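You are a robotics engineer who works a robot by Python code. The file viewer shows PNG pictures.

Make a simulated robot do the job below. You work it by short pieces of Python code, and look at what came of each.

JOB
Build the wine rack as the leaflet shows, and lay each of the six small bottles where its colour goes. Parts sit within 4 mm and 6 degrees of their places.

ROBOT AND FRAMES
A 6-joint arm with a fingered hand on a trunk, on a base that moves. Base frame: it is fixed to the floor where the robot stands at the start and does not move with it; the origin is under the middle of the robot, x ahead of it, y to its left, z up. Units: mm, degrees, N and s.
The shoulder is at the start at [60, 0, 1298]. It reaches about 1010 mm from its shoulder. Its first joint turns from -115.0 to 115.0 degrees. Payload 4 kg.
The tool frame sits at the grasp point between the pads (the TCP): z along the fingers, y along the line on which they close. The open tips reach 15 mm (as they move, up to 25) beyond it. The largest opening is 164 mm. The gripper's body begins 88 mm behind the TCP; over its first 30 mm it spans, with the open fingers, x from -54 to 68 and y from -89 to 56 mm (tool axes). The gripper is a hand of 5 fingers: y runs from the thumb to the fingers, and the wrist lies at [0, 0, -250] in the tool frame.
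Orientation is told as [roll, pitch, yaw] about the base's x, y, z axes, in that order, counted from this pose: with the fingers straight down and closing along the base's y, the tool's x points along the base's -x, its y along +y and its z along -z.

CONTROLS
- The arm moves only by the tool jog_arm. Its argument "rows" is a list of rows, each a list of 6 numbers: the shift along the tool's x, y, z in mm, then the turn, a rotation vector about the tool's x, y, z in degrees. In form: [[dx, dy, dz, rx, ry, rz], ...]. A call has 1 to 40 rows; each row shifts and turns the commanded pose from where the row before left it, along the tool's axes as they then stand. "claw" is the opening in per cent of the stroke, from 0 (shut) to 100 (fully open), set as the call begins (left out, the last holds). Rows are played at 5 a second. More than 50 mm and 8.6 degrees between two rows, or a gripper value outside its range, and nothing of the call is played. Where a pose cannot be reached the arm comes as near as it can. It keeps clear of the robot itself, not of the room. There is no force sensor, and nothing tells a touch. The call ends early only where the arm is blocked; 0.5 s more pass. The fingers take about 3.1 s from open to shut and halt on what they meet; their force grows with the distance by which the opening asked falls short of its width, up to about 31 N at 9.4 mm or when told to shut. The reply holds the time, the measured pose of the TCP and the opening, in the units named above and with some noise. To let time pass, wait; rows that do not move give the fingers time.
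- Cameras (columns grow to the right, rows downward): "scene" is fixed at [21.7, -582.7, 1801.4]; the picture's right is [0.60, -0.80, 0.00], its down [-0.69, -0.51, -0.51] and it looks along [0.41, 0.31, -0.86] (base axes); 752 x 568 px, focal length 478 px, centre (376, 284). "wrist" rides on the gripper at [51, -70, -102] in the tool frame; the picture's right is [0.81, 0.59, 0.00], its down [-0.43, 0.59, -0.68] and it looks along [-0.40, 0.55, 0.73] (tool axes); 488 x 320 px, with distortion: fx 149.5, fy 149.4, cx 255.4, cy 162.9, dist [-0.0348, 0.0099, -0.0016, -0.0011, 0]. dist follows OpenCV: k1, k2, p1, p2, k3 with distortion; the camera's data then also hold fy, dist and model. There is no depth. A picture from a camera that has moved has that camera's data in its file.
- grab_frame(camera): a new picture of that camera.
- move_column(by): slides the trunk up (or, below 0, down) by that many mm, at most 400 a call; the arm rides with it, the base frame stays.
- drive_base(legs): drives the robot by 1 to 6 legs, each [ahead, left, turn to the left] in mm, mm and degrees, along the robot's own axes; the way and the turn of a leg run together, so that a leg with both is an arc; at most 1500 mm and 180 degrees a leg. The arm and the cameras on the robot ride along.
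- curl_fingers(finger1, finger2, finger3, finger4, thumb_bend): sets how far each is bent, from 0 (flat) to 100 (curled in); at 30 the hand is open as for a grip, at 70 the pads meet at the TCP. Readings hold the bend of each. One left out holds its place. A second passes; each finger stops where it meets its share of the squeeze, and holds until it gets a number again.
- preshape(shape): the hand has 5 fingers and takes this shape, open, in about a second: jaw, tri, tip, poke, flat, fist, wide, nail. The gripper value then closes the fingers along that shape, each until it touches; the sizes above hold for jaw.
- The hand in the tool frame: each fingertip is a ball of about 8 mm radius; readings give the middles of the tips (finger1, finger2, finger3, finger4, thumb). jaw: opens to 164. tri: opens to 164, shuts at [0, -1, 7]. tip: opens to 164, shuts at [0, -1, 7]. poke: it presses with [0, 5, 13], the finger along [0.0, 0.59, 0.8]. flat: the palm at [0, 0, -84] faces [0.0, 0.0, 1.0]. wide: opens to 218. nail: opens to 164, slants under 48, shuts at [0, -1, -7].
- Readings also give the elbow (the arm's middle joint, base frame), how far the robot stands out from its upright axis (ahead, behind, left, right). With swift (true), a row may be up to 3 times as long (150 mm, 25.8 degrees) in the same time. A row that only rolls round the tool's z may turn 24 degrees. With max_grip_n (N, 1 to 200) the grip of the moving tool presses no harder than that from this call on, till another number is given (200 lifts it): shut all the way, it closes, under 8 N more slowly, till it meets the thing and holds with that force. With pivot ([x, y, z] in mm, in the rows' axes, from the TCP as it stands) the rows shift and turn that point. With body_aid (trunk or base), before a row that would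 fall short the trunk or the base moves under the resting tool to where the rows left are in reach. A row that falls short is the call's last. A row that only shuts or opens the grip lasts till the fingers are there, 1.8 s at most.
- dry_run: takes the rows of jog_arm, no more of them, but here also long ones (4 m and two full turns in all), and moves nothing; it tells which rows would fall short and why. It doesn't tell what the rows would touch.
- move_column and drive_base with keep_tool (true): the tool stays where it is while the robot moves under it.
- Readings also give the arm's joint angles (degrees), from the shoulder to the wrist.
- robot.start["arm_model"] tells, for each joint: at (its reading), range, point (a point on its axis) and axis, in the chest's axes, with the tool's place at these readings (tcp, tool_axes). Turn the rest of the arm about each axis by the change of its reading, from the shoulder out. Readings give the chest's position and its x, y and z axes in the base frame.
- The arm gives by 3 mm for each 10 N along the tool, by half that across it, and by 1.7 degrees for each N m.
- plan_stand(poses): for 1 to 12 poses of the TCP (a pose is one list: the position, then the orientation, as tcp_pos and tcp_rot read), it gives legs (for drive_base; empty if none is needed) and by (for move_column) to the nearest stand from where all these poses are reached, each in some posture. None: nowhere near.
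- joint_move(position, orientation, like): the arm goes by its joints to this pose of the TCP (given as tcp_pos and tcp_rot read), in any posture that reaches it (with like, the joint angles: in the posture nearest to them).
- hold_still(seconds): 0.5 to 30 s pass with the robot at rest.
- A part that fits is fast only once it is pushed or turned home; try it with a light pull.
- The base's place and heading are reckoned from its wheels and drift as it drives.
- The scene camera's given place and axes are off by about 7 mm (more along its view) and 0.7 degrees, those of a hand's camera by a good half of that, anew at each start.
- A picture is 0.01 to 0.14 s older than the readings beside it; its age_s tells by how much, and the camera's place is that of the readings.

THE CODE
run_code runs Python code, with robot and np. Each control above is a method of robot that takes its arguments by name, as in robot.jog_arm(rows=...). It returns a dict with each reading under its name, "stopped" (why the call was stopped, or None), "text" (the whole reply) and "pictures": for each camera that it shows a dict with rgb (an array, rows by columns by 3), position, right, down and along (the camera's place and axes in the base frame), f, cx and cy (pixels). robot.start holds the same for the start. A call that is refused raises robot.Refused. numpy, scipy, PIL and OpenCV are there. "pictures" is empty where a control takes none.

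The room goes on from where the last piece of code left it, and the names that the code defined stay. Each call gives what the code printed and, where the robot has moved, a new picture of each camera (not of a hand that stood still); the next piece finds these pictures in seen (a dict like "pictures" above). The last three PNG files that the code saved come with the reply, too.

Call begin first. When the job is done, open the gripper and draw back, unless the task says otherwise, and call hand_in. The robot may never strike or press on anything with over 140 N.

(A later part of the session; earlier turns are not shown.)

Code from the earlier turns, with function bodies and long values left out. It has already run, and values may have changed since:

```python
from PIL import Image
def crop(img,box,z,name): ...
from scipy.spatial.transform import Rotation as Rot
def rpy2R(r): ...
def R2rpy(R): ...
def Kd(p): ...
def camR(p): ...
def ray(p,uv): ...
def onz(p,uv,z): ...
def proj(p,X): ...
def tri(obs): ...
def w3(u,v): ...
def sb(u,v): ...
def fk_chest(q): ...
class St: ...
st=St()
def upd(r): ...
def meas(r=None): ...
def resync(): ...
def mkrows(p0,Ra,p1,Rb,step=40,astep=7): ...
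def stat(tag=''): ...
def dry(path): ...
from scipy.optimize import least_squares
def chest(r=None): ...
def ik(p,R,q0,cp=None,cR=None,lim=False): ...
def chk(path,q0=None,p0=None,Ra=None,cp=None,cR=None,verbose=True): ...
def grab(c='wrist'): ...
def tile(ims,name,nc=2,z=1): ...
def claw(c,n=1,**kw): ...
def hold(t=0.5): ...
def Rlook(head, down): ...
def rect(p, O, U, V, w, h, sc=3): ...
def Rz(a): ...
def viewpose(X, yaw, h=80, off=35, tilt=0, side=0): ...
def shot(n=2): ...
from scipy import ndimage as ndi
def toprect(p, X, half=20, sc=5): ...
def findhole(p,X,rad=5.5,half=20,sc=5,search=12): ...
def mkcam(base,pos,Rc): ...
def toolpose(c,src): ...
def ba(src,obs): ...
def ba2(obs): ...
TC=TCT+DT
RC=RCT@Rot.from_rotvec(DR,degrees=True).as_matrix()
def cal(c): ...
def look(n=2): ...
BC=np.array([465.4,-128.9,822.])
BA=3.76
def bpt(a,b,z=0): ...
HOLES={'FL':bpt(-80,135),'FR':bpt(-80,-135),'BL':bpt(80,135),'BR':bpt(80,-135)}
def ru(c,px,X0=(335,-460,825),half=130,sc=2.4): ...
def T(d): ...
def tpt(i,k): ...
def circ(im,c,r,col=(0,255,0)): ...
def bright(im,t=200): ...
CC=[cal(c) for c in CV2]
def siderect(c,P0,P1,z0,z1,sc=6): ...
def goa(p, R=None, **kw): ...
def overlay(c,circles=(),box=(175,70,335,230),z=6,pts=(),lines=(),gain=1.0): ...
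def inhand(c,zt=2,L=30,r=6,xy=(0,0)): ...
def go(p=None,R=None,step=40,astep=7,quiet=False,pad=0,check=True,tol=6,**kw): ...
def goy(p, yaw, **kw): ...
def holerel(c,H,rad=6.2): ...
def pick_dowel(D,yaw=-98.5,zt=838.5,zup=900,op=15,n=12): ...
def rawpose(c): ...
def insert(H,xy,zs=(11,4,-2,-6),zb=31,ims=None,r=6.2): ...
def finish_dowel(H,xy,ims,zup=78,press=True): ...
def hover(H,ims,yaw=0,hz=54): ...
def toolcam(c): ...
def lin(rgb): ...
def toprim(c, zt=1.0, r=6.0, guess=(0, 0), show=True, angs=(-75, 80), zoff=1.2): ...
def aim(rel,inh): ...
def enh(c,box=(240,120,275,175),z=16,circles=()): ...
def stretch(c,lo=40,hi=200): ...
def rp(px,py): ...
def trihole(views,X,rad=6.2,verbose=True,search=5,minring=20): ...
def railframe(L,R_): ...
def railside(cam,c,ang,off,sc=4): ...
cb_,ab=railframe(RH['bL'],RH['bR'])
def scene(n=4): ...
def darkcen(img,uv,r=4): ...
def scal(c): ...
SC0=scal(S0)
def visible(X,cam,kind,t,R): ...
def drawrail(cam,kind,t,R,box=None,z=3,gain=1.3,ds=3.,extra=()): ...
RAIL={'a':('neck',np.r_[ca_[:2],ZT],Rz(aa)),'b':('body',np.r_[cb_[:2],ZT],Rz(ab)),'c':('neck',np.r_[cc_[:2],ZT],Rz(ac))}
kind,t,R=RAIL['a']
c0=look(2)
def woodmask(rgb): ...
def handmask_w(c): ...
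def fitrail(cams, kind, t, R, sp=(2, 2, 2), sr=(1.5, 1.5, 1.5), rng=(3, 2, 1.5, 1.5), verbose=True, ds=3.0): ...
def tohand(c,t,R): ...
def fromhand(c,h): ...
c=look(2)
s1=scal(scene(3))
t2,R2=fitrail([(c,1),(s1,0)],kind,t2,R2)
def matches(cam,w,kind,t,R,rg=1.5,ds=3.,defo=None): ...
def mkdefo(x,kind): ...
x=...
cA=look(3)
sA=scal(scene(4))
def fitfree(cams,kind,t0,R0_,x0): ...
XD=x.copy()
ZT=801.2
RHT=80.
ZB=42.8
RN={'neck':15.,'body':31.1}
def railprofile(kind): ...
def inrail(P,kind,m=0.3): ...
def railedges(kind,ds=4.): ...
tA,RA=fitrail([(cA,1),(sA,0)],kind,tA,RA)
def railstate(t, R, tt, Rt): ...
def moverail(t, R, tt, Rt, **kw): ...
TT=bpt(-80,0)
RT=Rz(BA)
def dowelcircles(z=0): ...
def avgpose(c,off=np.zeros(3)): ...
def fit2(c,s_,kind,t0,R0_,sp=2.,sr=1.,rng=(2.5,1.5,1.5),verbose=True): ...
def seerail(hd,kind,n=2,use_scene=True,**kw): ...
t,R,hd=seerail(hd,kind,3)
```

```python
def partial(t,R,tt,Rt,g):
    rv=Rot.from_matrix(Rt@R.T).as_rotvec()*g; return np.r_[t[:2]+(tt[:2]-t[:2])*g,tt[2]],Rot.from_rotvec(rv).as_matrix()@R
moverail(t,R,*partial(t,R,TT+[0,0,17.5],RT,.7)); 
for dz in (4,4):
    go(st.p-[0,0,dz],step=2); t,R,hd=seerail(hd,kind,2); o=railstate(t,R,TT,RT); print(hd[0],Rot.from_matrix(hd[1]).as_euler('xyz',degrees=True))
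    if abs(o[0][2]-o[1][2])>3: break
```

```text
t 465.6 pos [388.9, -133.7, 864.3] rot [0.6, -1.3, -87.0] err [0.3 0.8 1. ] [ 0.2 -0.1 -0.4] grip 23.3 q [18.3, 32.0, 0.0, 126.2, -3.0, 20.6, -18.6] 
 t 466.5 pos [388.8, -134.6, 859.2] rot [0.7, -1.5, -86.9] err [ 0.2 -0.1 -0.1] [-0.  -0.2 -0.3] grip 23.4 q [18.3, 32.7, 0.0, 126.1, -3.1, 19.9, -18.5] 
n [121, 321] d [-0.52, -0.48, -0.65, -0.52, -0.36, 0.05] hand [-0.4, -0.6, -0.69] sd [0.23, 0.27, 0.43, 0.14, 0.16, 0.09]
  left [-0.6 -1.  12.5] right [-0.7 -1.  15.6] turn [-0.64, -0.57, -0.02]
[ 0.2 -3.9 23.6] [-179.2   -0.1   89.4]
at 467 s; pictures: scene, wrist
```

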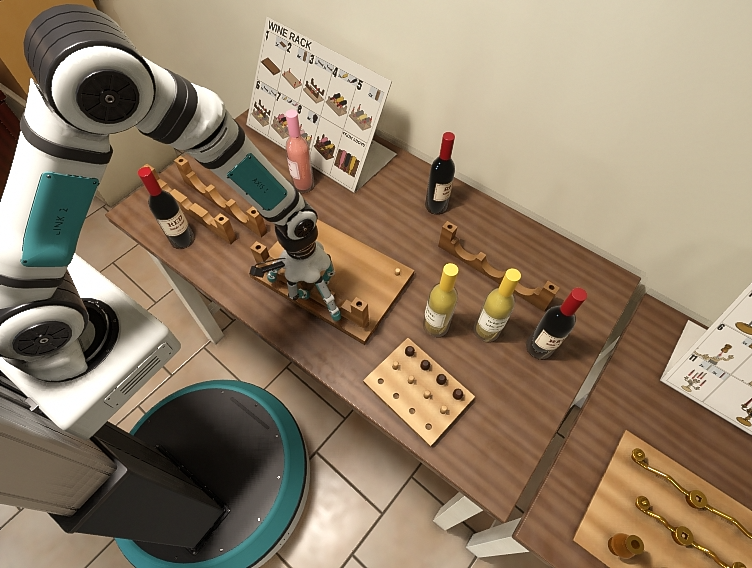

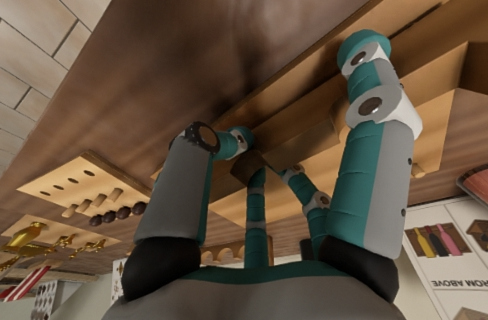

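```python
go(st.p+RT@[0.6,1.0,0]); go(st.p-[0,0,1]); t,R,hd=seerail(hd,kind,2); o=railstate(t,R,TT,RT); print(hd[0],Rot.from_matrix(hd[1]).as_euler('xyz',degrees=True))
```

```text
t 467.8 pos [390.6, -131.6, 860.8] rot [0.8, -1.5, -87.0] err [1.4 1.8 1.5] [-0.  -0.3 -0.4] grip 23.4 q [18.1, 32.6, 0.0, 126.1, -3.1, 20.1, -18.3] 
 t 468.6 pos [390.0, -131.9, 858.8] rot [0.8, -1.5, -87.0] err [0.8 1.5 0.5] [-0.  -0.3 -0.4] grip 23.4 q [18.1, 32.8, 0.0, 126.0, -3.1, 20.0, -18.3] 
n [123, 313] d [-0.22, -0.39, -0.54, -0.14, 0.07, 0.08] hand [-0.24, -0.44, -0.52] sd [0.23, 0.27, 0.43, 0.13, 0.16, 0.09]
  left [ 0.3  0.5 11.3] right [ 0.5  0.5 14.8] turn [-0.76, -0.59, 0.04]
[ 0.2 -3.9 23.6] [-179.3   -0.2   89.3]
at 469 s; pictures: scene, wrist
```

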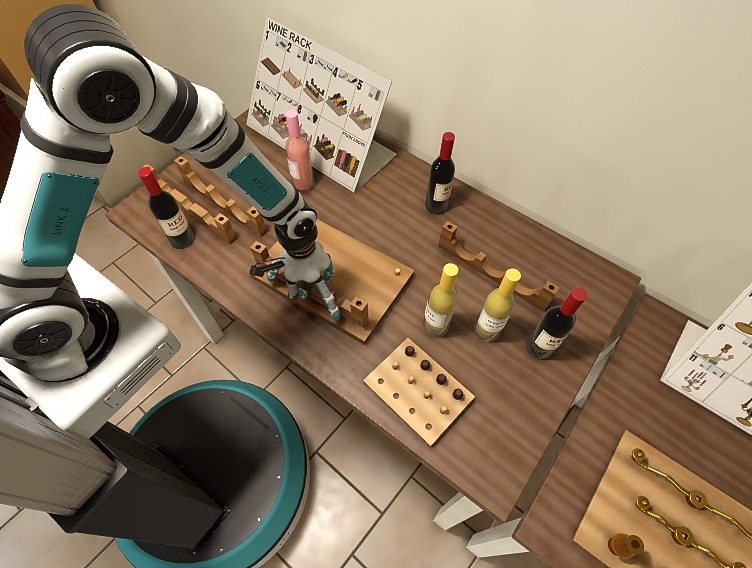

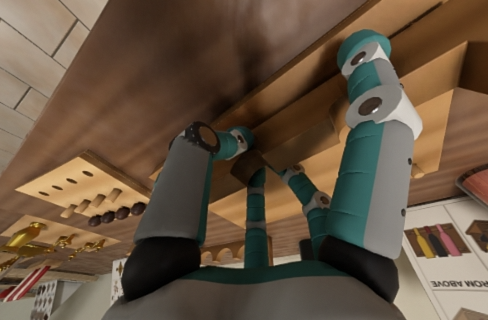

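```python
go(st.p-[0,0,2.5],step=1.3); t,R,hd=seerail(hd,kind,2); o=railstate(t,R,TT,RT); print(hd[0],Rot.from_matrix(hd[1]).as_euler('xyz',degrees=True))
Image.fromarray(drawrail(st.s,kind,t,R,box=(235,220,395,350),z=7,ds=6)).save('b.png')
```

```text
t 470.2 pos [389.0, -131.9, 857.8] rot [0.7, -1.4, -86.9] err [-0.2  1.5  2. ] [ 0.1 -0.2 -0.3] grip 23.4 q [18.2, 33.1, 0.0, 125.9, -3.1, 19.7, -18.3] 
n [123, 329] d [-0.37, -0.78, -0.75, 0.29, -0.09, 0.04] hand [-0.32, -0.77, -0.74] sd [0.23, 0.27, 0.43, 0.14, 0.16, 0.09]
  left [ 0.1  0.5 10.2] right [ 0.6  0.5 11.9] turn [-0.37, -0.55, 0.1]
[ 0.3 -3.9 23.6] [-179.    -0.2   89.3]
at 471 s; pictures: scene, wrist, b.png
```

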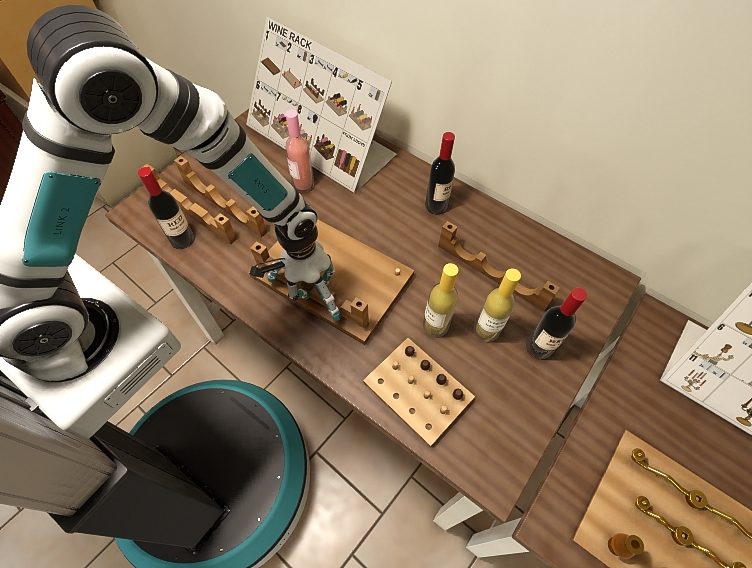

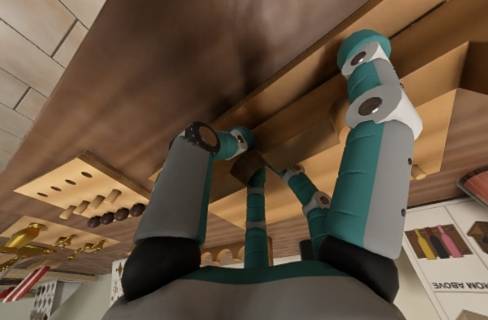

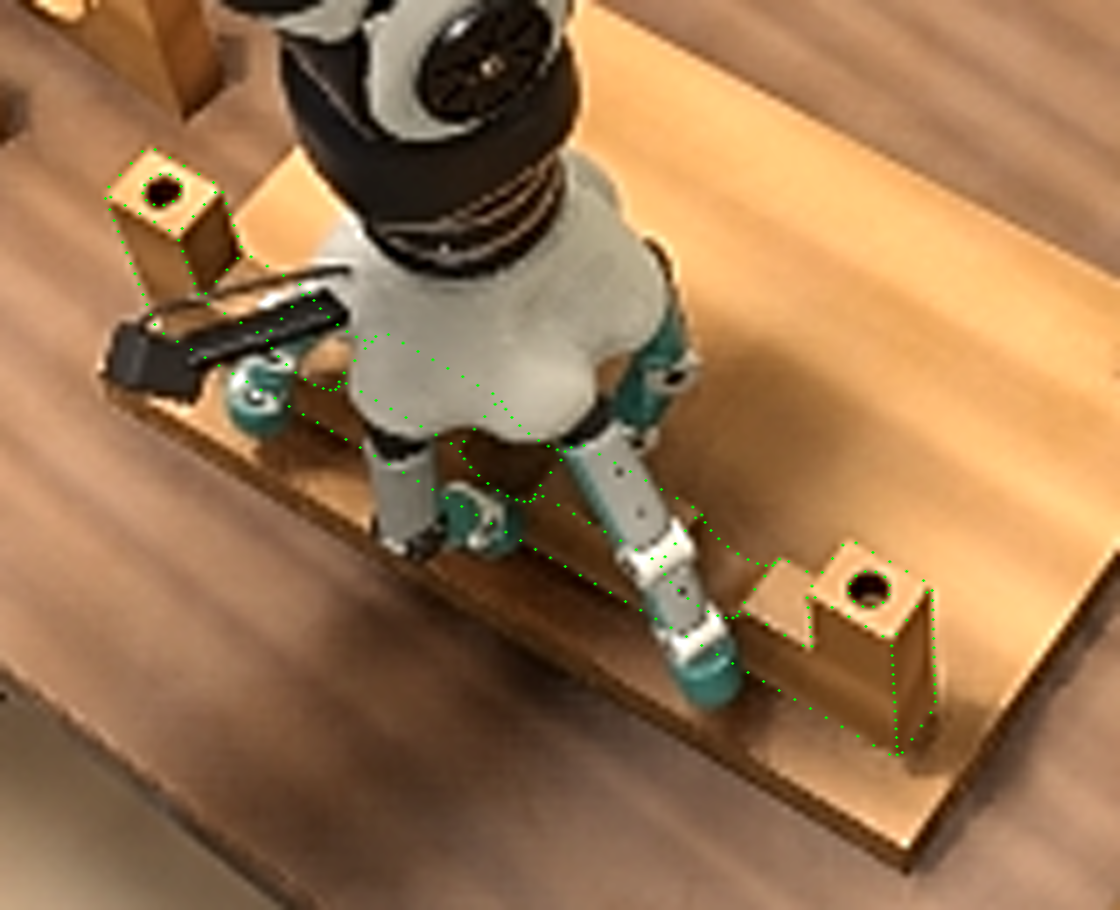

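```python
for dz in (5,4.5,3.5):
    go(st.p-[0,0,dz],step=1.7); t,R,hd=seerail(hd,kind,2); o=railstate(t,R,TT,RT); print(hd[0],Rot.from_matrix(hd[1]).as_euler('xyz',degrees=True))
    if abs(o[0][2]-o[1][2])>3.5: break
```

```text
t 472.0 pos [390.1, -132.2, 851.9] rot [0.7, -1.4, -86.9] err [0.9 1.2 1.1] [ 0.1 -0.2 -0.3] grip 23.1 q [18.1, 34.1, 0.0, 125.6, -3.2, 19.1, -18.2] 
n [121, 322] d [-0.7, -0.73, -0.8, 0.35, -0.08, 0.03] hand [-0.64, -0.72, -0.84] sd [0.23, 0.27, 0.44, 0.14, 0.17, 0.09]
  left [0.2 0.8 4.8] right [0.9 0.8 5. ] turn [-0.04, -0.59, 0.14]
[ 0.4 -3.9 23.6] [-178.6   -0.1   89.2]
 t 473.8 pos [389.8, -132.7, 846.5] rot [0.7, -1.4, -86.9] err [0.6 0.7 0.2] [ 0.1 -0.2 -0.3] grip 23.2 q [18.2, 34.7, 0.0, 125.4, -3.3, 18.7, -18.2] 
n [115, 313] d [0.32, -0.43, -0.17, 0.33, 0.25, 0.03] hand [0.21, -0.49, -0.38] sd [0.23, 0.27, 0.44, 0.14, 0.17, 0.09]
  left [0.1 0.3 1.9] right [0.7 0.3 0.2] turn [0.35, -0.19, 0.14]
[ 0.6 -3.8 23.4] [-178.2   -0.4   89.2]
 t 475.5 pos [389.3, -133.8, 846.0] rot [0.5, -1.6, -86.9] err [ 0.1 -0.4  3.2] [-0.1 -0.  -0.3] grip 23.8 q [18.2, 34.9, 0.0, 125.2, -3.5, 18.8, -18.0] 
n [118, 310] d [0.07, 0.07, 0.53, -0.07, 0.51, -0.01] hand [0.09, 0.13, -0.12] sd [0.23, 0.26, 0.43, 0.13, 0.17, 0.09]
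  left [-0.  -0.4  1.9] right [ 0.4 -0.4  1.1] turn [0.17, 0.35, 0.08]
[ 0.5 -4.1 22.7] [-178.2   -0.9   89.2]
at 476 s; pictures: scene, wrist
```

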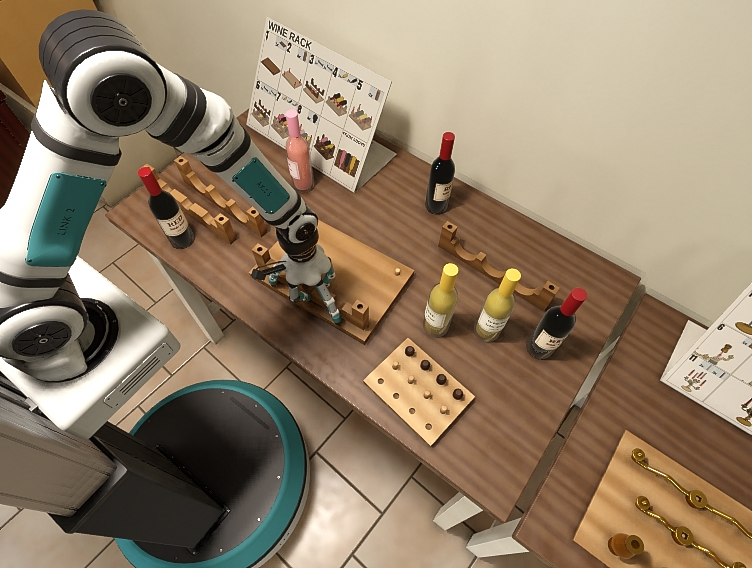

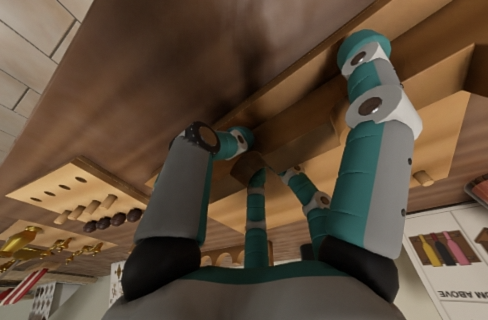

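```python
go(st.p+[0,0,2]); claw(25,2); hold(.6); go(st.p+[0,0,40],step=10); go([st.p[0],st.p[1],960],[0,0,-86]); claw(0,1); hold(.8)
def presspost(P,yaw,depth=8):
    goy([P[0],P[1],P[2]+60],yaw,quiet=True); c=look(2); 
    go([P[0],P[1],P[2]+22],step=12,quiet=True); go([P[0],P[1],P[2]+15-depth],step=3,quiet=True,tol=14); d=look(1); print('press',rawpose(d)-P,d['tips'][[1,2,4],2])
    go([P[0],P[1],P[2]+60],step=12,quiet=True); return [c,look(2)]
PV=presspost(HOLES['FL']+[0,0,80],-30)
go([390,-130,965],[0,0,-20]); PV+=presspost(HOLES['FR']+[0,0,80],-10)
go([400,-200,975],[0,0,-54]); PV.append(look(2)); go([420,-100,975],[0,0,-54]); PV.append(look(2))
for k in ('FL','FR'): print(k,HOLES[k]); trihole(PV,HOLES[k]+[0,0,80])
tile([drawrail(x,'neck',TT,RT,z=2) for x in PV[-2:]],'a.png')
```

```text
t 476.8 pos [389.3, -133.7, 846.4] rot [0.3, -1.5, -86.9] err [ 0.1 -0.3  1.6] [-0.   0.2 -0.3] grip 23.8 q [18.1, 34.8, 0.0, 125.2, -3.7, 19.0, -17.8] 
 t 480.3 pos [389.5, -132.2, 886.0] rot [0.4, -1.5, -86.9] err [0.3 1.2 1.2] [-0.   0.1 -0.3] grip 40.6 q [18.1, 28.8, 0.0, 126.6, -2.9, 23.6, -18.6] 
 t 481.1 pos [390.6, -133.2, 961.9] rot [0.0, 0.0, -86.0] err [1.4 0.2 1.9] [0. 0. 0.] grip 40.6 q [18.8, 18.3, 0.0, 126.5, -0.1, 35.0, -22.6] 
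press [ 3.4  1.2 19.5] [7.2 9.  4. ]
 t 493.3 pos [390.7, -128.9, 966.6] rot [0.3, 0.1, -20.0] err [0.7 1.1 1.6] [ 0.3 -0.  -0. ] grip 0.0 q [18.5, 17.5, 0.0, 126.7, 0.6, 36.0, -89.0] 
OFF t 497.8 pos [397.0, -268.6, 922.9] rot [0.0, -0.4, -10.1] err [ 2.6  0.3 13.9] [-0.1 -0.4 -0.1] grip 0.0 q [34.2, 31.0, 0.0, 113.9, 0.4, 34.8, -114.5] 
time_s: 497.8
tcp_pos: [397.0, -268.6, 922.9]
tcp_rot: [0.0, -0.4, -10.1]
grip_width: 0.0
shape: tip
bend: [27.0, 70.0, 69.0, 19.0, 70.0]
fingertips: [[88.8, -29.3, 5.1], [6.0, 3.8, 7.3], [-5.1, 4.5, 8.6], [-97.2, -31.9, 2.5], [0.4, -3.0, 4.0]]
joint angles: [34.2, 31.0, 0.0, 113.9, 0.4, 34.8, -114.5]
elbow: [177.4, -117.3, 1479.5]
joints allow a turn about the tool's z of: [280.0, -60.0]
trunk travel left (down, up): [-726.0, 264.0]
robot x, y, heading: [-61.7, -4.0, 0.1]
stands out: [561.0, 331.0, 308.0, 354.0]
chest position: [-61.3, 1.8, 1197.4]
chest axes: [[1.0, 0.0003, 0.0005], [-0.0003, 1.0, -0.0011], [-0.0005, 0.0011, 1.0]]
Traceback (most recent call last):
  File "code61", line 8, in <module>
    go([390,-130,965],[0,0,-20]); PV+=presspost(HOLES['FR']+[0,0,80],-10)
                                      ~~~~~~~~~^^^^^^^^^^^^^^^^^^^^^^^^^^
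  File "code61", line 5, in presspost
    go([P[0],P[1],P[2]+22],step=12,quiet=True); go([P[0],P[1],P[2]+15-depth],step=3,quiet=True,tol=14); d=look(1); print('press',rawpose(d)-P,d['tips'][[1,2,4],2])
                                                ~~^^^^^^^^^^^^^^^^^^^^^^^^^^^^^^^^^^^^^^^^^^^^^^^^^^^^
  File "code29", line 18, in go
    stat('OFF'); print(r['text']); raise RuntimeError('pose is off')
                                   ^^^^^^^^^^^^^^^^^^^^^^^^^^^^^^^^^
RuntimeError: pose is off
at 498 s; pictures: scene, wrist
```

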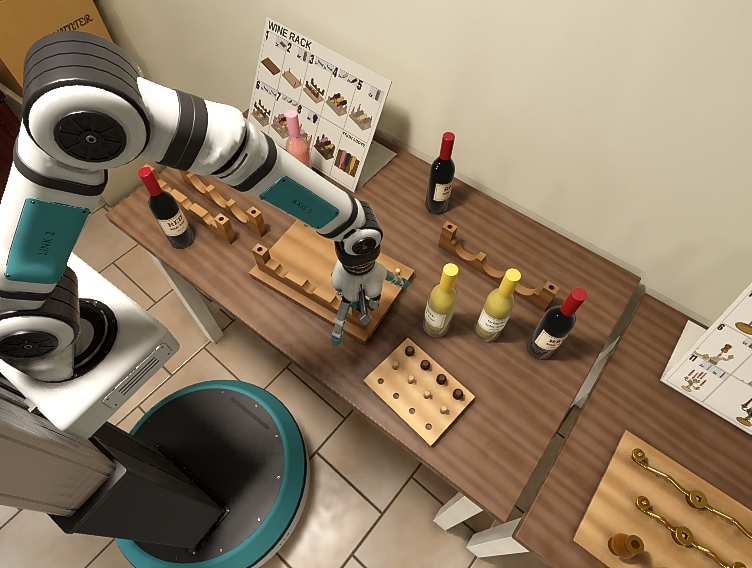

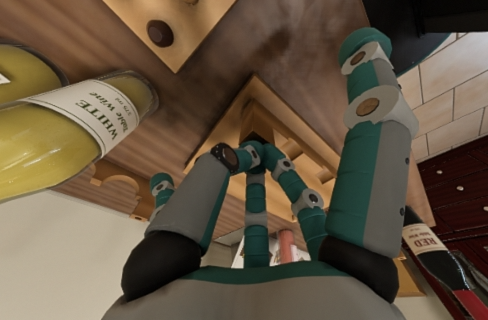

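```python
go([st.p[0],st.p[1],962],step=12); PV.append(look(2))
go([400,-220,975],[0,0,-54]); PV.append(look(2)); go([420,-100,975],[0,0,-54]); PV.append(look(2)); go([400,-20,975],[0,0,-110]); PV.append(look(2)); go([370,-230,975],[0,0,-190]); PV.append(look(2))
for k in ('FL','FR'): print(k,HOLES[k]); trihole(PV,HOLES[k]+[0,0,80])
for x in PV[-4:]:
    t,R,_=fit2(x,None,'neck',TT,RT); railstate(t,R,TT,RT)
tile([drawrail(x,'neck',TT,RT,z=2) for x in PV[-4:]],'a.png')
```

```text
t 499.3 pos [396.0, -269.6, 963.1] rot [-0.1, 0.1, -10.0] err [ 1.6 -0.7  1.1] [-0.1  0.1  0. ] grip 0.0 q [34.1, 25.7, 0.0, 114.3, -0.2, 40.0, -113.8] 
 t 501.6 pos [400.3, -220.1, 976.4] rot [-0.2, 0.0, -54.3] err [ 0.3 -0.1  1.4] [-0.1  0.2 -0.3] grip 0.0 q [28.7, 21.7, 0.0, 118.2, -0.4, 40.2, -64.1] 
 t 503.4 pos [419.9, -98.5, 974.7] rot [-0.3, -0.2, -54.2] err [-0.1  1.5 -0.3] [-0.3  0.1 -0.2] grip 0.0 q [13.2, 18.8, 0.0, 122.7, -0.6, 38.5, -48.6] 
 t 506.1 pos [401.9, -17.9, 976.1] rot [0.2, 0.0, -110.1] err [1.9 2.1 1.1] [-0.1 -0.2 -0.1] grip 0.0 q [2.8, 15.1, 0.0, 128.4, 0.1, 36.4, 17.3] 
 t 509.5 pos [372.2, -228.4, 976.9] rot [0.0, 0.0, 169.9] err [2.2 1.6 1.9] [ 0.   0.  -0.1] grip 0.0 q [31.6, 19.2, 0.0, 121.9, -0.1, 38.8, 68.5] 
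FL [376.7   0.6 822. ]
[377.8   1.2 903.7] [0.42, 0.76, 0.85, 0.45]
FR [ 394.4 -268.9  822. ]
[ 396.2 -269.1  902.5] [0.36, 0.53, 0.38, 0.67]
n [329, 0] d [1.54, -0.16, 1.66, 0.17, 0.05, 0.02] hand [-0.08, 0.0, -0.08] sd [0.5, 0.49, 0.54, 0.18, 0.15, 0.1]
  left [ 1.5 -0.1  2.1] right [ 1.6 -0.1  1.3] turn [0.17, 0.05, 0.02]
n [414, 0] d [1.2, 0.89, 1.25, 0.12, -0.01, 0.11] hand [-0.06, -0.05, -0.06] sd [0.48, 0.48, 0.5, 0.2, 0.14, 0.09]
  left [1.  0.9 1.5] right [1.5 0.9 1. ] turn [0.12, -0.01, 0.11]
n [192, 0] d [1.26, -0.44, 0.31, -0.05, 0.07, 0.03] hand [-0.06, 0.02, -0.02] sd [0.65, 0.57, 0.96, 0.23, 0.23, 0.23]
  left [ 1.2 -0.5  0.2] right [ 1.3 -0.5  0.4] turn [-0.05, 0.07, 0.03]
n [292, 0] d [1.09, 0.85, 1.11, 0.13, 0.15, -0.0] hand [-0.05, -0.05, -0.06] sd [0.5, 0.49, 0.71, 0.49, 0.18, 0.13]
  left [1.  0.9 1.4] right [1.  0.9 0.8] turn [0.13, 0.15, -0.0]
at 510 s; pictures: scene, wrist, a.png
```

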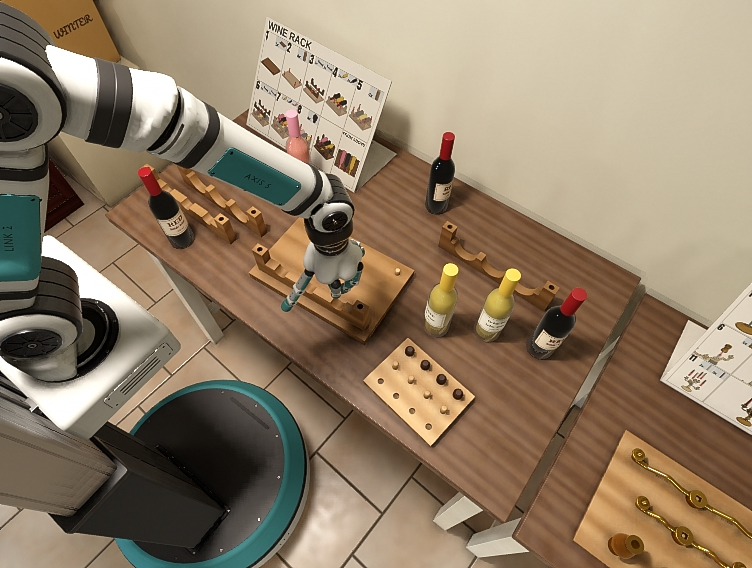

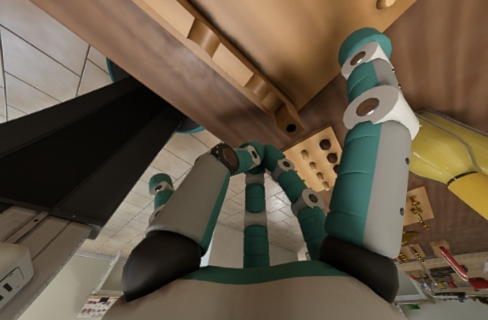

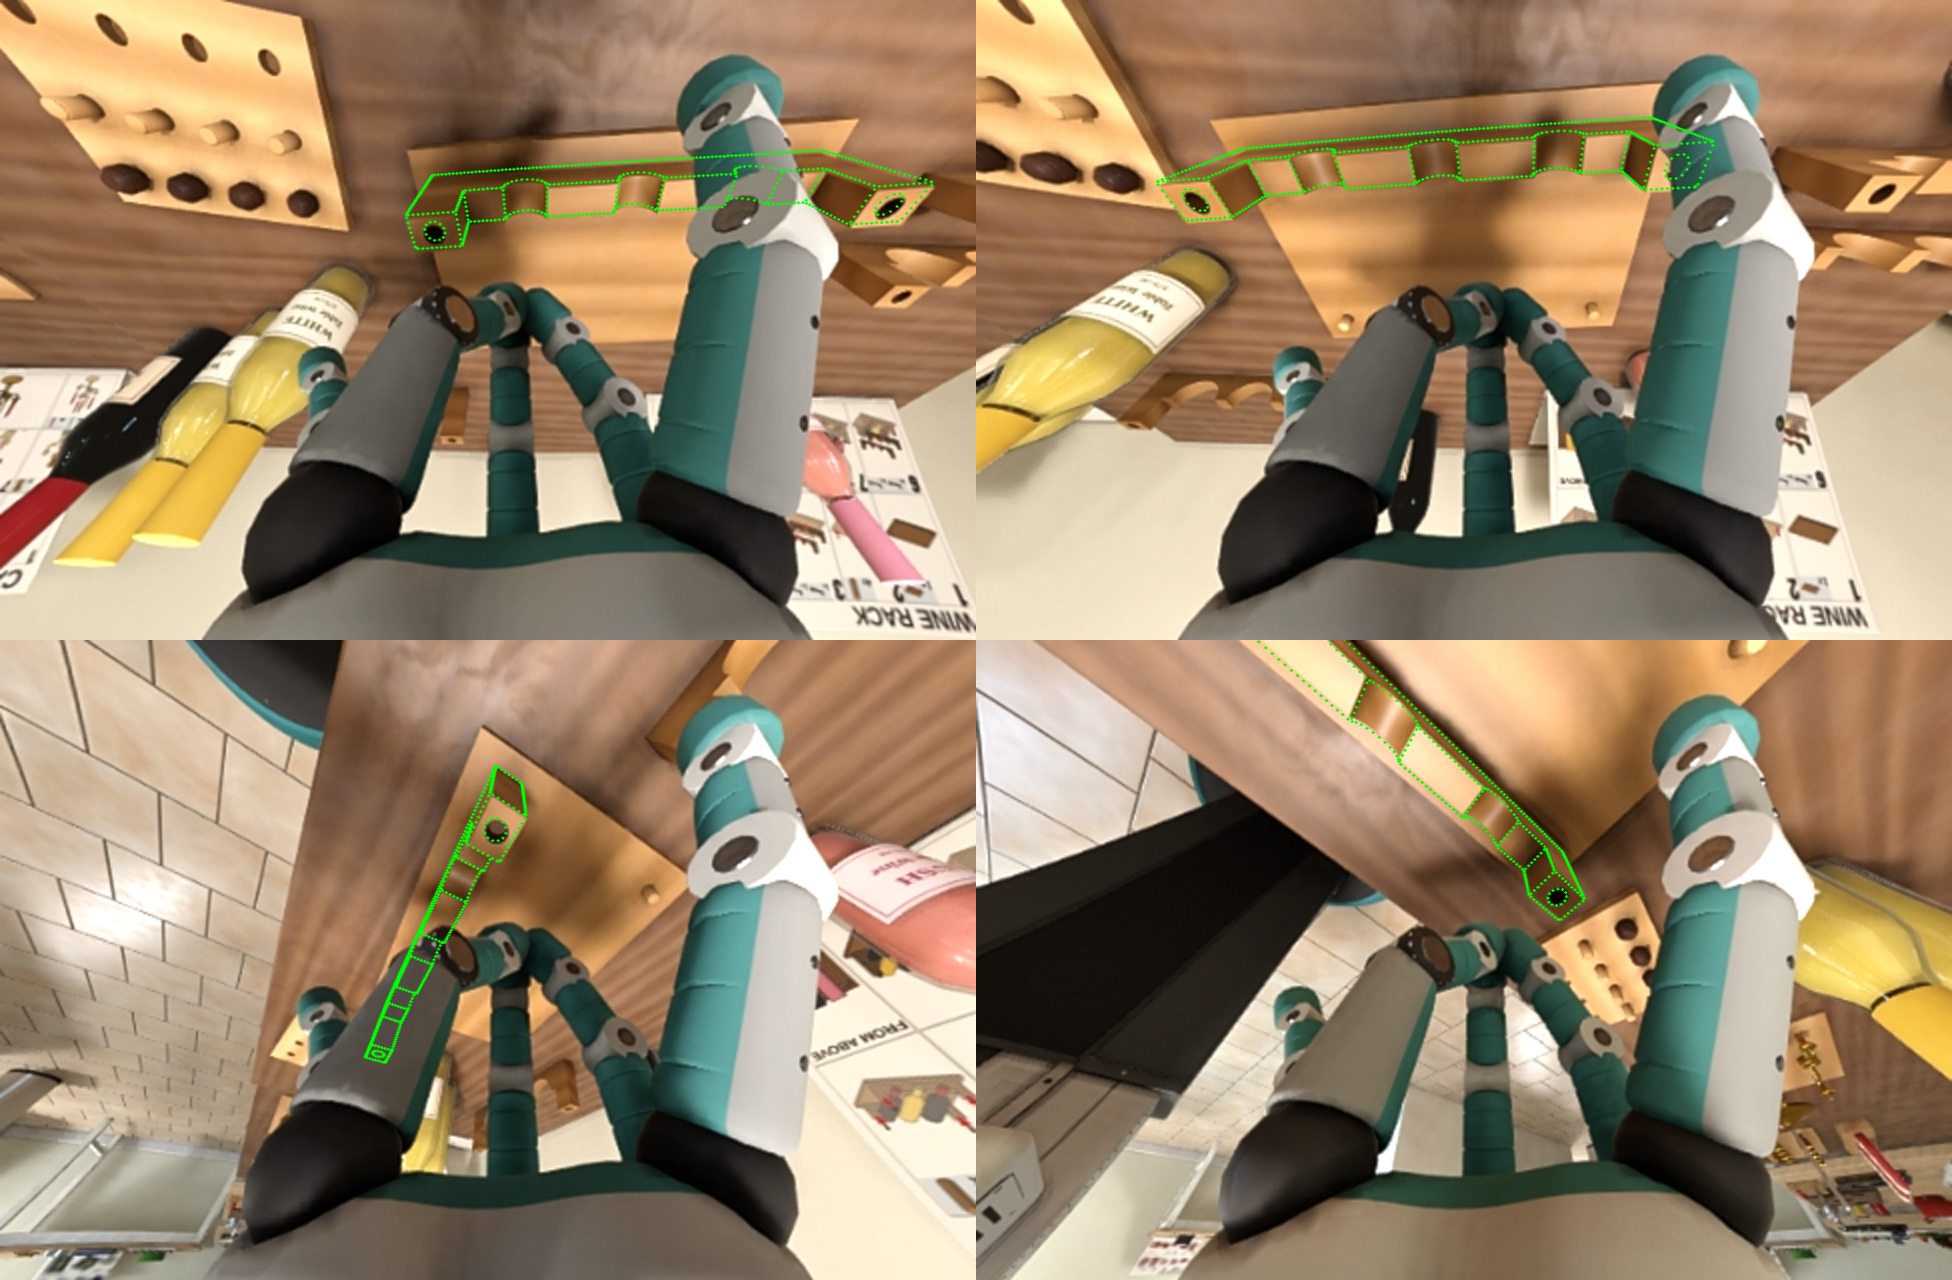

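```python
goy([450,0,990],-90); go([480,150,990])
def fitboard(cams,verbose=True,rg=2.5):
    # top outline of the base; returns shift and turn against BC, BA
    Xs=[];Ts=[]
    for a in(-110,110):
        for b in np.arange(-160,161,4.): Xs.append([a,b,0]);Ts.append([0,1,0])
    for b in(-165,165):
        for a in np.arange(-104,105,4.): Xs.append([a,b,0]);Ts.append([1,0,0])
    X=np.array(Xs,float);Tn=np.array(Ts,float); y=np.zeros(3)
    def W(y,X): return X@Rz(BA+y[2]).T+BC+[y[0],y[1],0]
    for r_ in(rg,1.5):
        M=[]
        for cam in cams:
            img=cam['rgb'][...,0].astype(np.float32)+cam['rgb'][...,1]; ok=woodmask(cam['rgb'])
            Wp=W(y,X); k=(Wp-cam['position'])@cam['along']>30; Xk,Tk,Wp=X[k],Tn[k],Wp[k]
            uv=proj(cam,Wp); tg=proj(cam,W(y,Xk+Tk))-uv; tg/=np.linalg.norm(tg,axis=1)[:,None]; n=np.c_[-tg[:,1],tg[:,0]]
            inn=proj(cam,W(y,Xk*.98))-uv; n*=np.sign((inn*n).sum(1))[:,None]
            k=(uv[:,0]>6)&(uv[:,0]<ok.shape[1]-7)&(uv[:,1]>6)&(uv[:,1]<ok.shape[0]-7); Xk,uv,n=Xk[k],uv[k],n[k]
            ss=np.arange(-r_-.5,r_+.51,.25); P=uv[:,None]+n[:,None]*ss[None,:,None]; pr=ndi.map_coordinates(img,[P[...,1],P[...,0]],order=1)
            g=pr[:,4:]-pr[:,:-4]; s2=ss[2:-2]; gm=g.max(1); i=g.argmax(1); wv=np.clip(g-.6*gm[:,None],0,None); e=(wv*s2).sum(1)/(wv.sum(1)+1e-9)
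            ii=np.round(P).astype(int); good=(gm>25)&(i>0)&(i<g.shape[1]-1)&ok[ii[...,1],ii[...,0]].all(1)
            M.append((cam,Xk[good],(uv+n*e[:,None])[good],n[good]))
        so=least_squares(lambda y:np.concatenate([((proj(cam,W(y,X_))-q)*n).sum(1)/.25 for cam,X_,q,n in M if len(X_)]+[y/5]),y,loss='cauchy'); y=so.x
    if verbose: print('board',np.round(y,2).tolist(),[len(m[1]) for m in M])
    return y
B0=fitboard([SC0]); SN=scal(scene(4)); fitboard([SN]); fitboard(CC[:8]); fitboard(PV[-4:])
t,R=fitrail([(SN,0)],'neck',TT,RT); railstate(t,R,TT,RT)
```

```text
t 513.6 pos [452.3, -0.4, 991.5] rot [0.0, -0.3, -90.3] err [ 2.3 -0.4  1.5] [-0.3  0.  -0.3] grip 0.0 q [0.0, 19.2, 0.0, 119.0, -0.4, 41.7, 0.5] 
 t 515.0 pos [481.0, 149.6, 994.2] rot [0.1, 0.1, -90.3] err [ 1.  -0.4  4.2] [ 0.1 -0.1 -0.3] grip 0.0 q [-17.2, 25.4, 0.0, 108.9, 0.0, 45.6, 17.5] 
board [-0.56, -0.38, 0.11] [268]
board [-0.55, -0.53, 0.11] [257]
board [0.27, -0.14, -0.04] [88, 142, 148, 190, 200, 186, 176, 141]
board [0.33, 0.06, 0.06] [112, 182, 180, 81]
n [482] d [1.33, 0.31, -0.37, 0.18, -0.16, 0.13] sd [0.6, 0.72, 1.44, 0.25, 0.2, 0.11] rms 0.35
  left [1.1 0.4 0.1] right [ 1.7  0.4 -0.8] turn [0.18, -0.16, 0.13]
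at 515 s; pictures: scene, wrist
```

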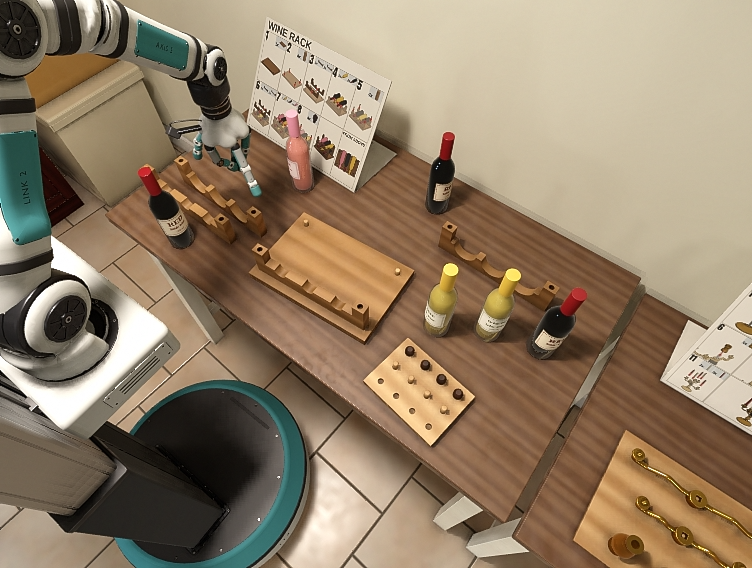

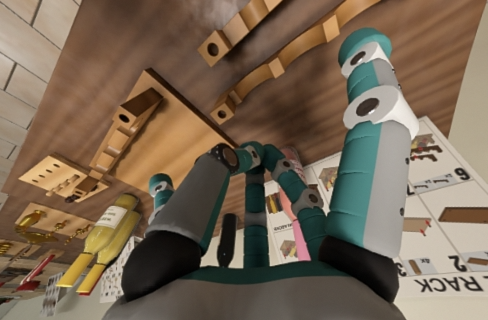

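```python
def rebias(n=5,d=6):
    # small free moves to average the difference between my record of the command and the readings
    E=[];W=[];p0=st.p.copy()
    for i in range(n):
        go(p0+[0,0,d*((i+1)%2)],quiet=True); c=look(1); E.append(rawpose(c)-st.p); W.append(Rot.from_matrix(c['tR']@st.R.T).as_rotvec(degrees=True))
    e=np.mean(E,0);w=np.mean(W,0); print('bias',np.round(e,2).tolist(),np.round(w,2).tolist())
    st.p=st.p+e; st.R=Rot.from_rotvec(w,degrees=True).as_matrix()@st.R
kind,t,R=RAIL['b']; G=t+R@[3,39,0]; yaw=ab-90
claw(23,1); go([G[0],G[1],950],[0,0,yaw]); rebias(4)
go([G[0],G[1],900],[0,0,yaw],step=20); c=look(2); t,R,_=fit2(c,None,kind,t,R,sr=.3); railstate(t,R,*RAIL['b'][1:])
kind,t,R=RAIL['b']
go([G[0],G[1],855],step=15); c0=look(1); Image.fromarray(drawrail(c0,kind,t,R)).save('a.png')
```

```text
t 518.3 pos [469.6, 277.7, 952.6] rot [-0.1, 0.0, -92.6] err [0.8 1.  2.6] [ 0.   0.1 -0.2] grip 37.8 q [-30.4, 34.9, 0.0, 100.5, 0.2, 44.6, 32.7] 
bias [1.89, -0.02, 0.28] [0.11, 0.12, -0.05]
 t 524.3 pos [467.8, 278.7, 900.8] rot [-0.1, 0.1, -92.5] err [-1.   2.   0.8] [ 0.1  0.1 -0.1] grip 37.8 q [-30.4, 40.2, 0.0, 100.6, 0.3, 39.1, 32.6] 
n [246, 0] d [0.23, 0.75, -0.08, -0.23, 0.26, -0.4] hand [-0.01, -0.04, 0.0] sd [0.49, 0.46, 0.55, 0.17, 0.15, 0.12]
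  left [ 1.1  0.7 -0.6] right [-0.8  0.7  0.5] turn [-0.23, 0.26, -0.4]
 t 525.8 pos [467.6, 278.1, 856.0] rot [-0.2, 0.1, -92.5] err [-1.2  1.4  1. ] [ 0.1  0.2 -0.1] grip 37.8 q [-30.4, 45.7, 0.0, 99.3, 0.4, 35.0, 32.5]
at 526 s; pictures: scene, wrist, a.png
```

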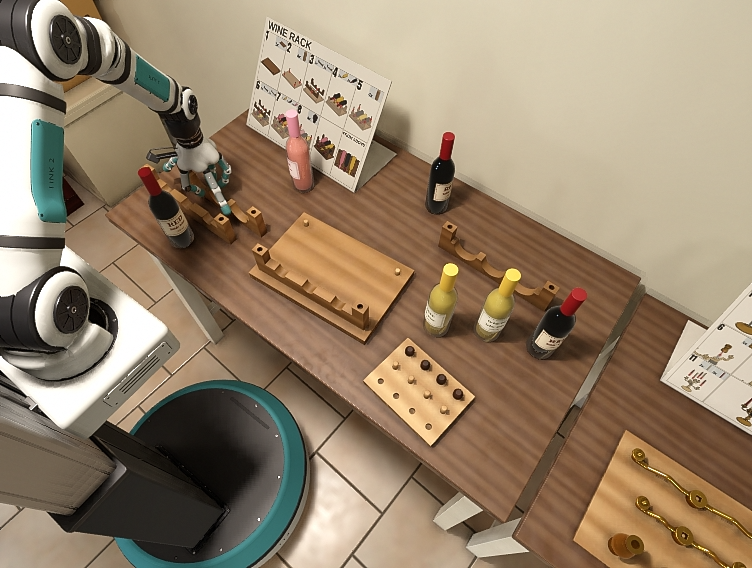

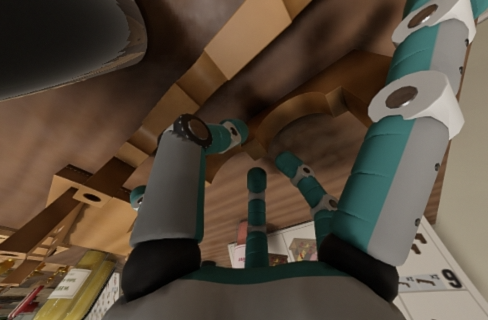

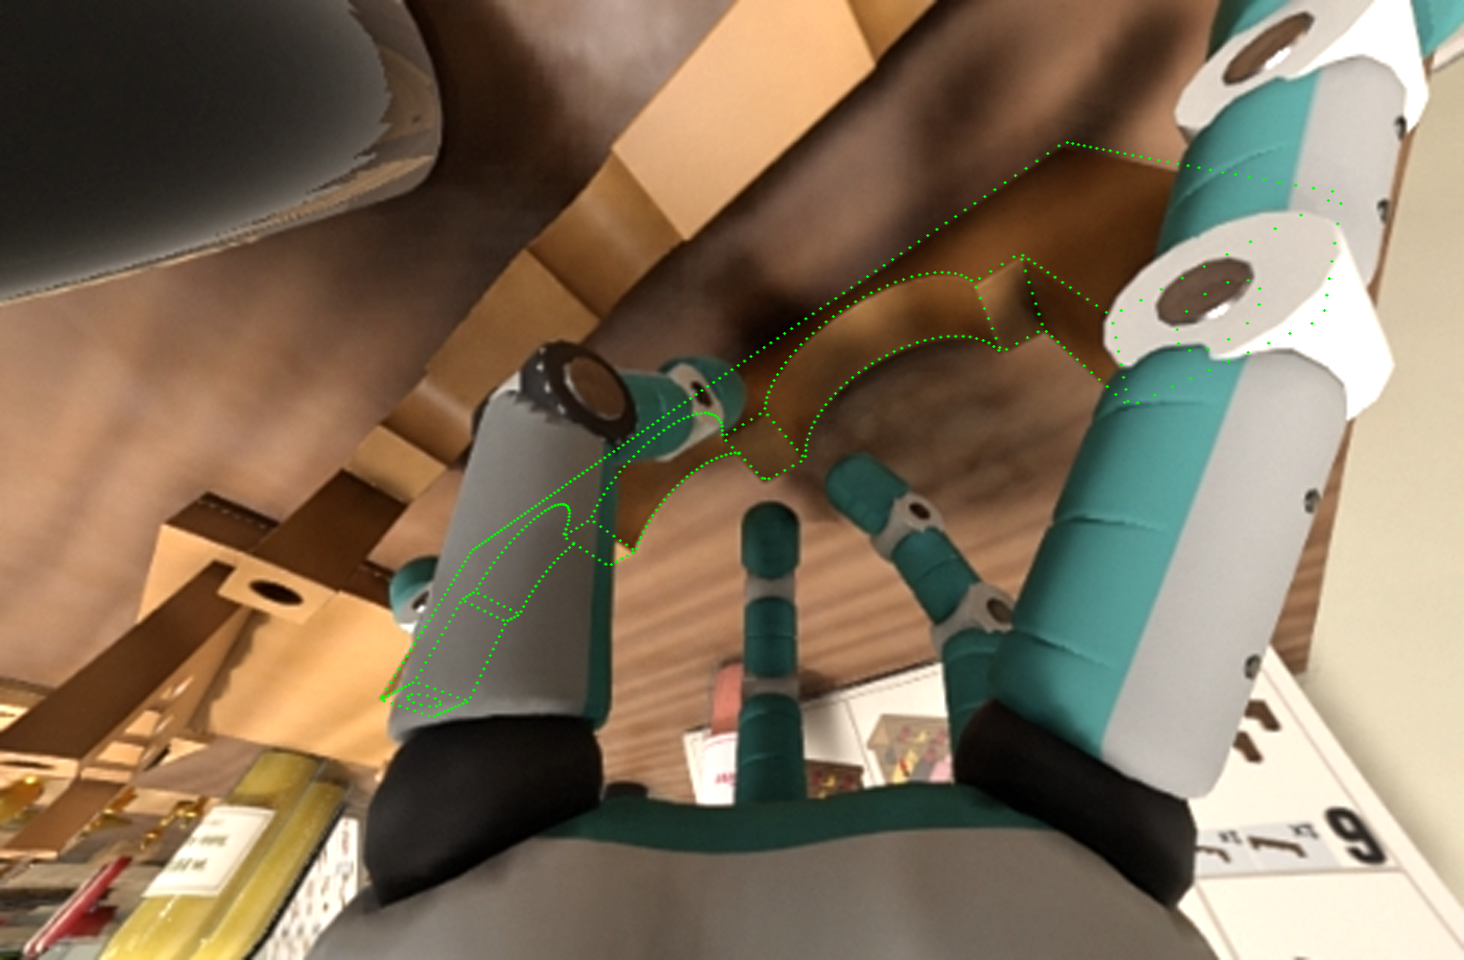

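```python
go([G[0]+.5,G[1]-.7,824.5],step=10); c0=look(1)
claw(0,1,max_grip_n=10); hold(.8); claw(0,1,max_grip_n=200); hold(.8); c=look(2); print(st.r['grip_width'],c['tips'].ravel())
t1,R1,c=fit2(c,scal(scene(3)),kind,t,R); railstate(t1,R1,t,R); hd=tohand(c,t1,R1)
go(st.p+[0,0,15],step=4); t2,R2,hd=seerail(hd,kind,sr=2,rng=(4,3,2,1.5)); railstate(t2,R2,t,R); print(hd[0],Rot.from_matrix(hd[1]).as_euler('xyz',degrees=True))
hold(2); t2,R2,hd=seerail(hd,kind); railstate(t2,R2,t,R); print(hd[0],Rot.from_matrix(hd[1]).as_euler('xyz',degrees=True))
Image.fromarray(drawrail(st.c,kind,t2,R2)).save('a.png'); Image.fromarray(drawrail(st.s,kind,t2,R2,box=(150,120,290,260),z=7,ds=6)).save('b.png')
```

```text
t 527.6 pos [468.2, 276.3, 826.8] rot [-0.1, 0.1, -92.5] err [-1.1  0.3  2.3] [ 0.1  0.1 -0.1] grip 37.8 q [-30.2, 49.3, 0.0, 98.3, 0.4, 32.4, 32.3] 
21.8 [ 88.6 -28.9   5.9   9.   12.2   5.7  -8.4  12.7   5.2 -89.4 -29.3   5.2   0.3 -18.8   6.7]
n [125, 266] d [-0.01, 0.41, 0.89, 0.34, -0.12, 0.2] hand [0.25, -0.25, -0.1] sd [0.25, 0.39, 0.4, 0.14, 0.17, 0.1]
  left [-0.4  0.5  1.7] right [0.5 0.5 0.1] turn [0.34, -0.12, 0.2]
 t 534.8 pos [469.4, 276.8, 842.0] rot [0.0, -0.2, -92.4] err [0.1 0.8 2.5] [-0.2  0.   0. ] grip 21.7 q [-30.4, 47.4, 0.0, 98.8, -0.4, 33.7, 33.1] 
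n [130, 264] d [-0.67, -0.74, -3.02, 3.91, 0.62, -0.44] hand [0.06, -0.57, -0.34] sd [0.25, 0.39, 0.4, 0.15, 0.18, 0.1]
  left [ 0.6  1.3 23.9] right [-0.6  2.1  3.4] turn [4.35, 0.5, -0.25]
[-36.3  -3.8  26.7] [-175.5   -0.6   90.3]
n [121, 265] d [0.03, -0.57, -0.82, 0.47, 0.48, -0.01] hand [-0.14, -0.38, -0.35] sd [0.25, 0.37, 0.42, 0.15, 0.18, 0.1]
  left [ 0.5  1.4 24.5] right [-1.   2.4  1.9] turn [4.8, 0.99, -0.26]
[-36.2  -3.8  27.2] [-175.1   -1.1   90.3]
at 538 s; pictures: scene, wrist, a.png, b.png
```

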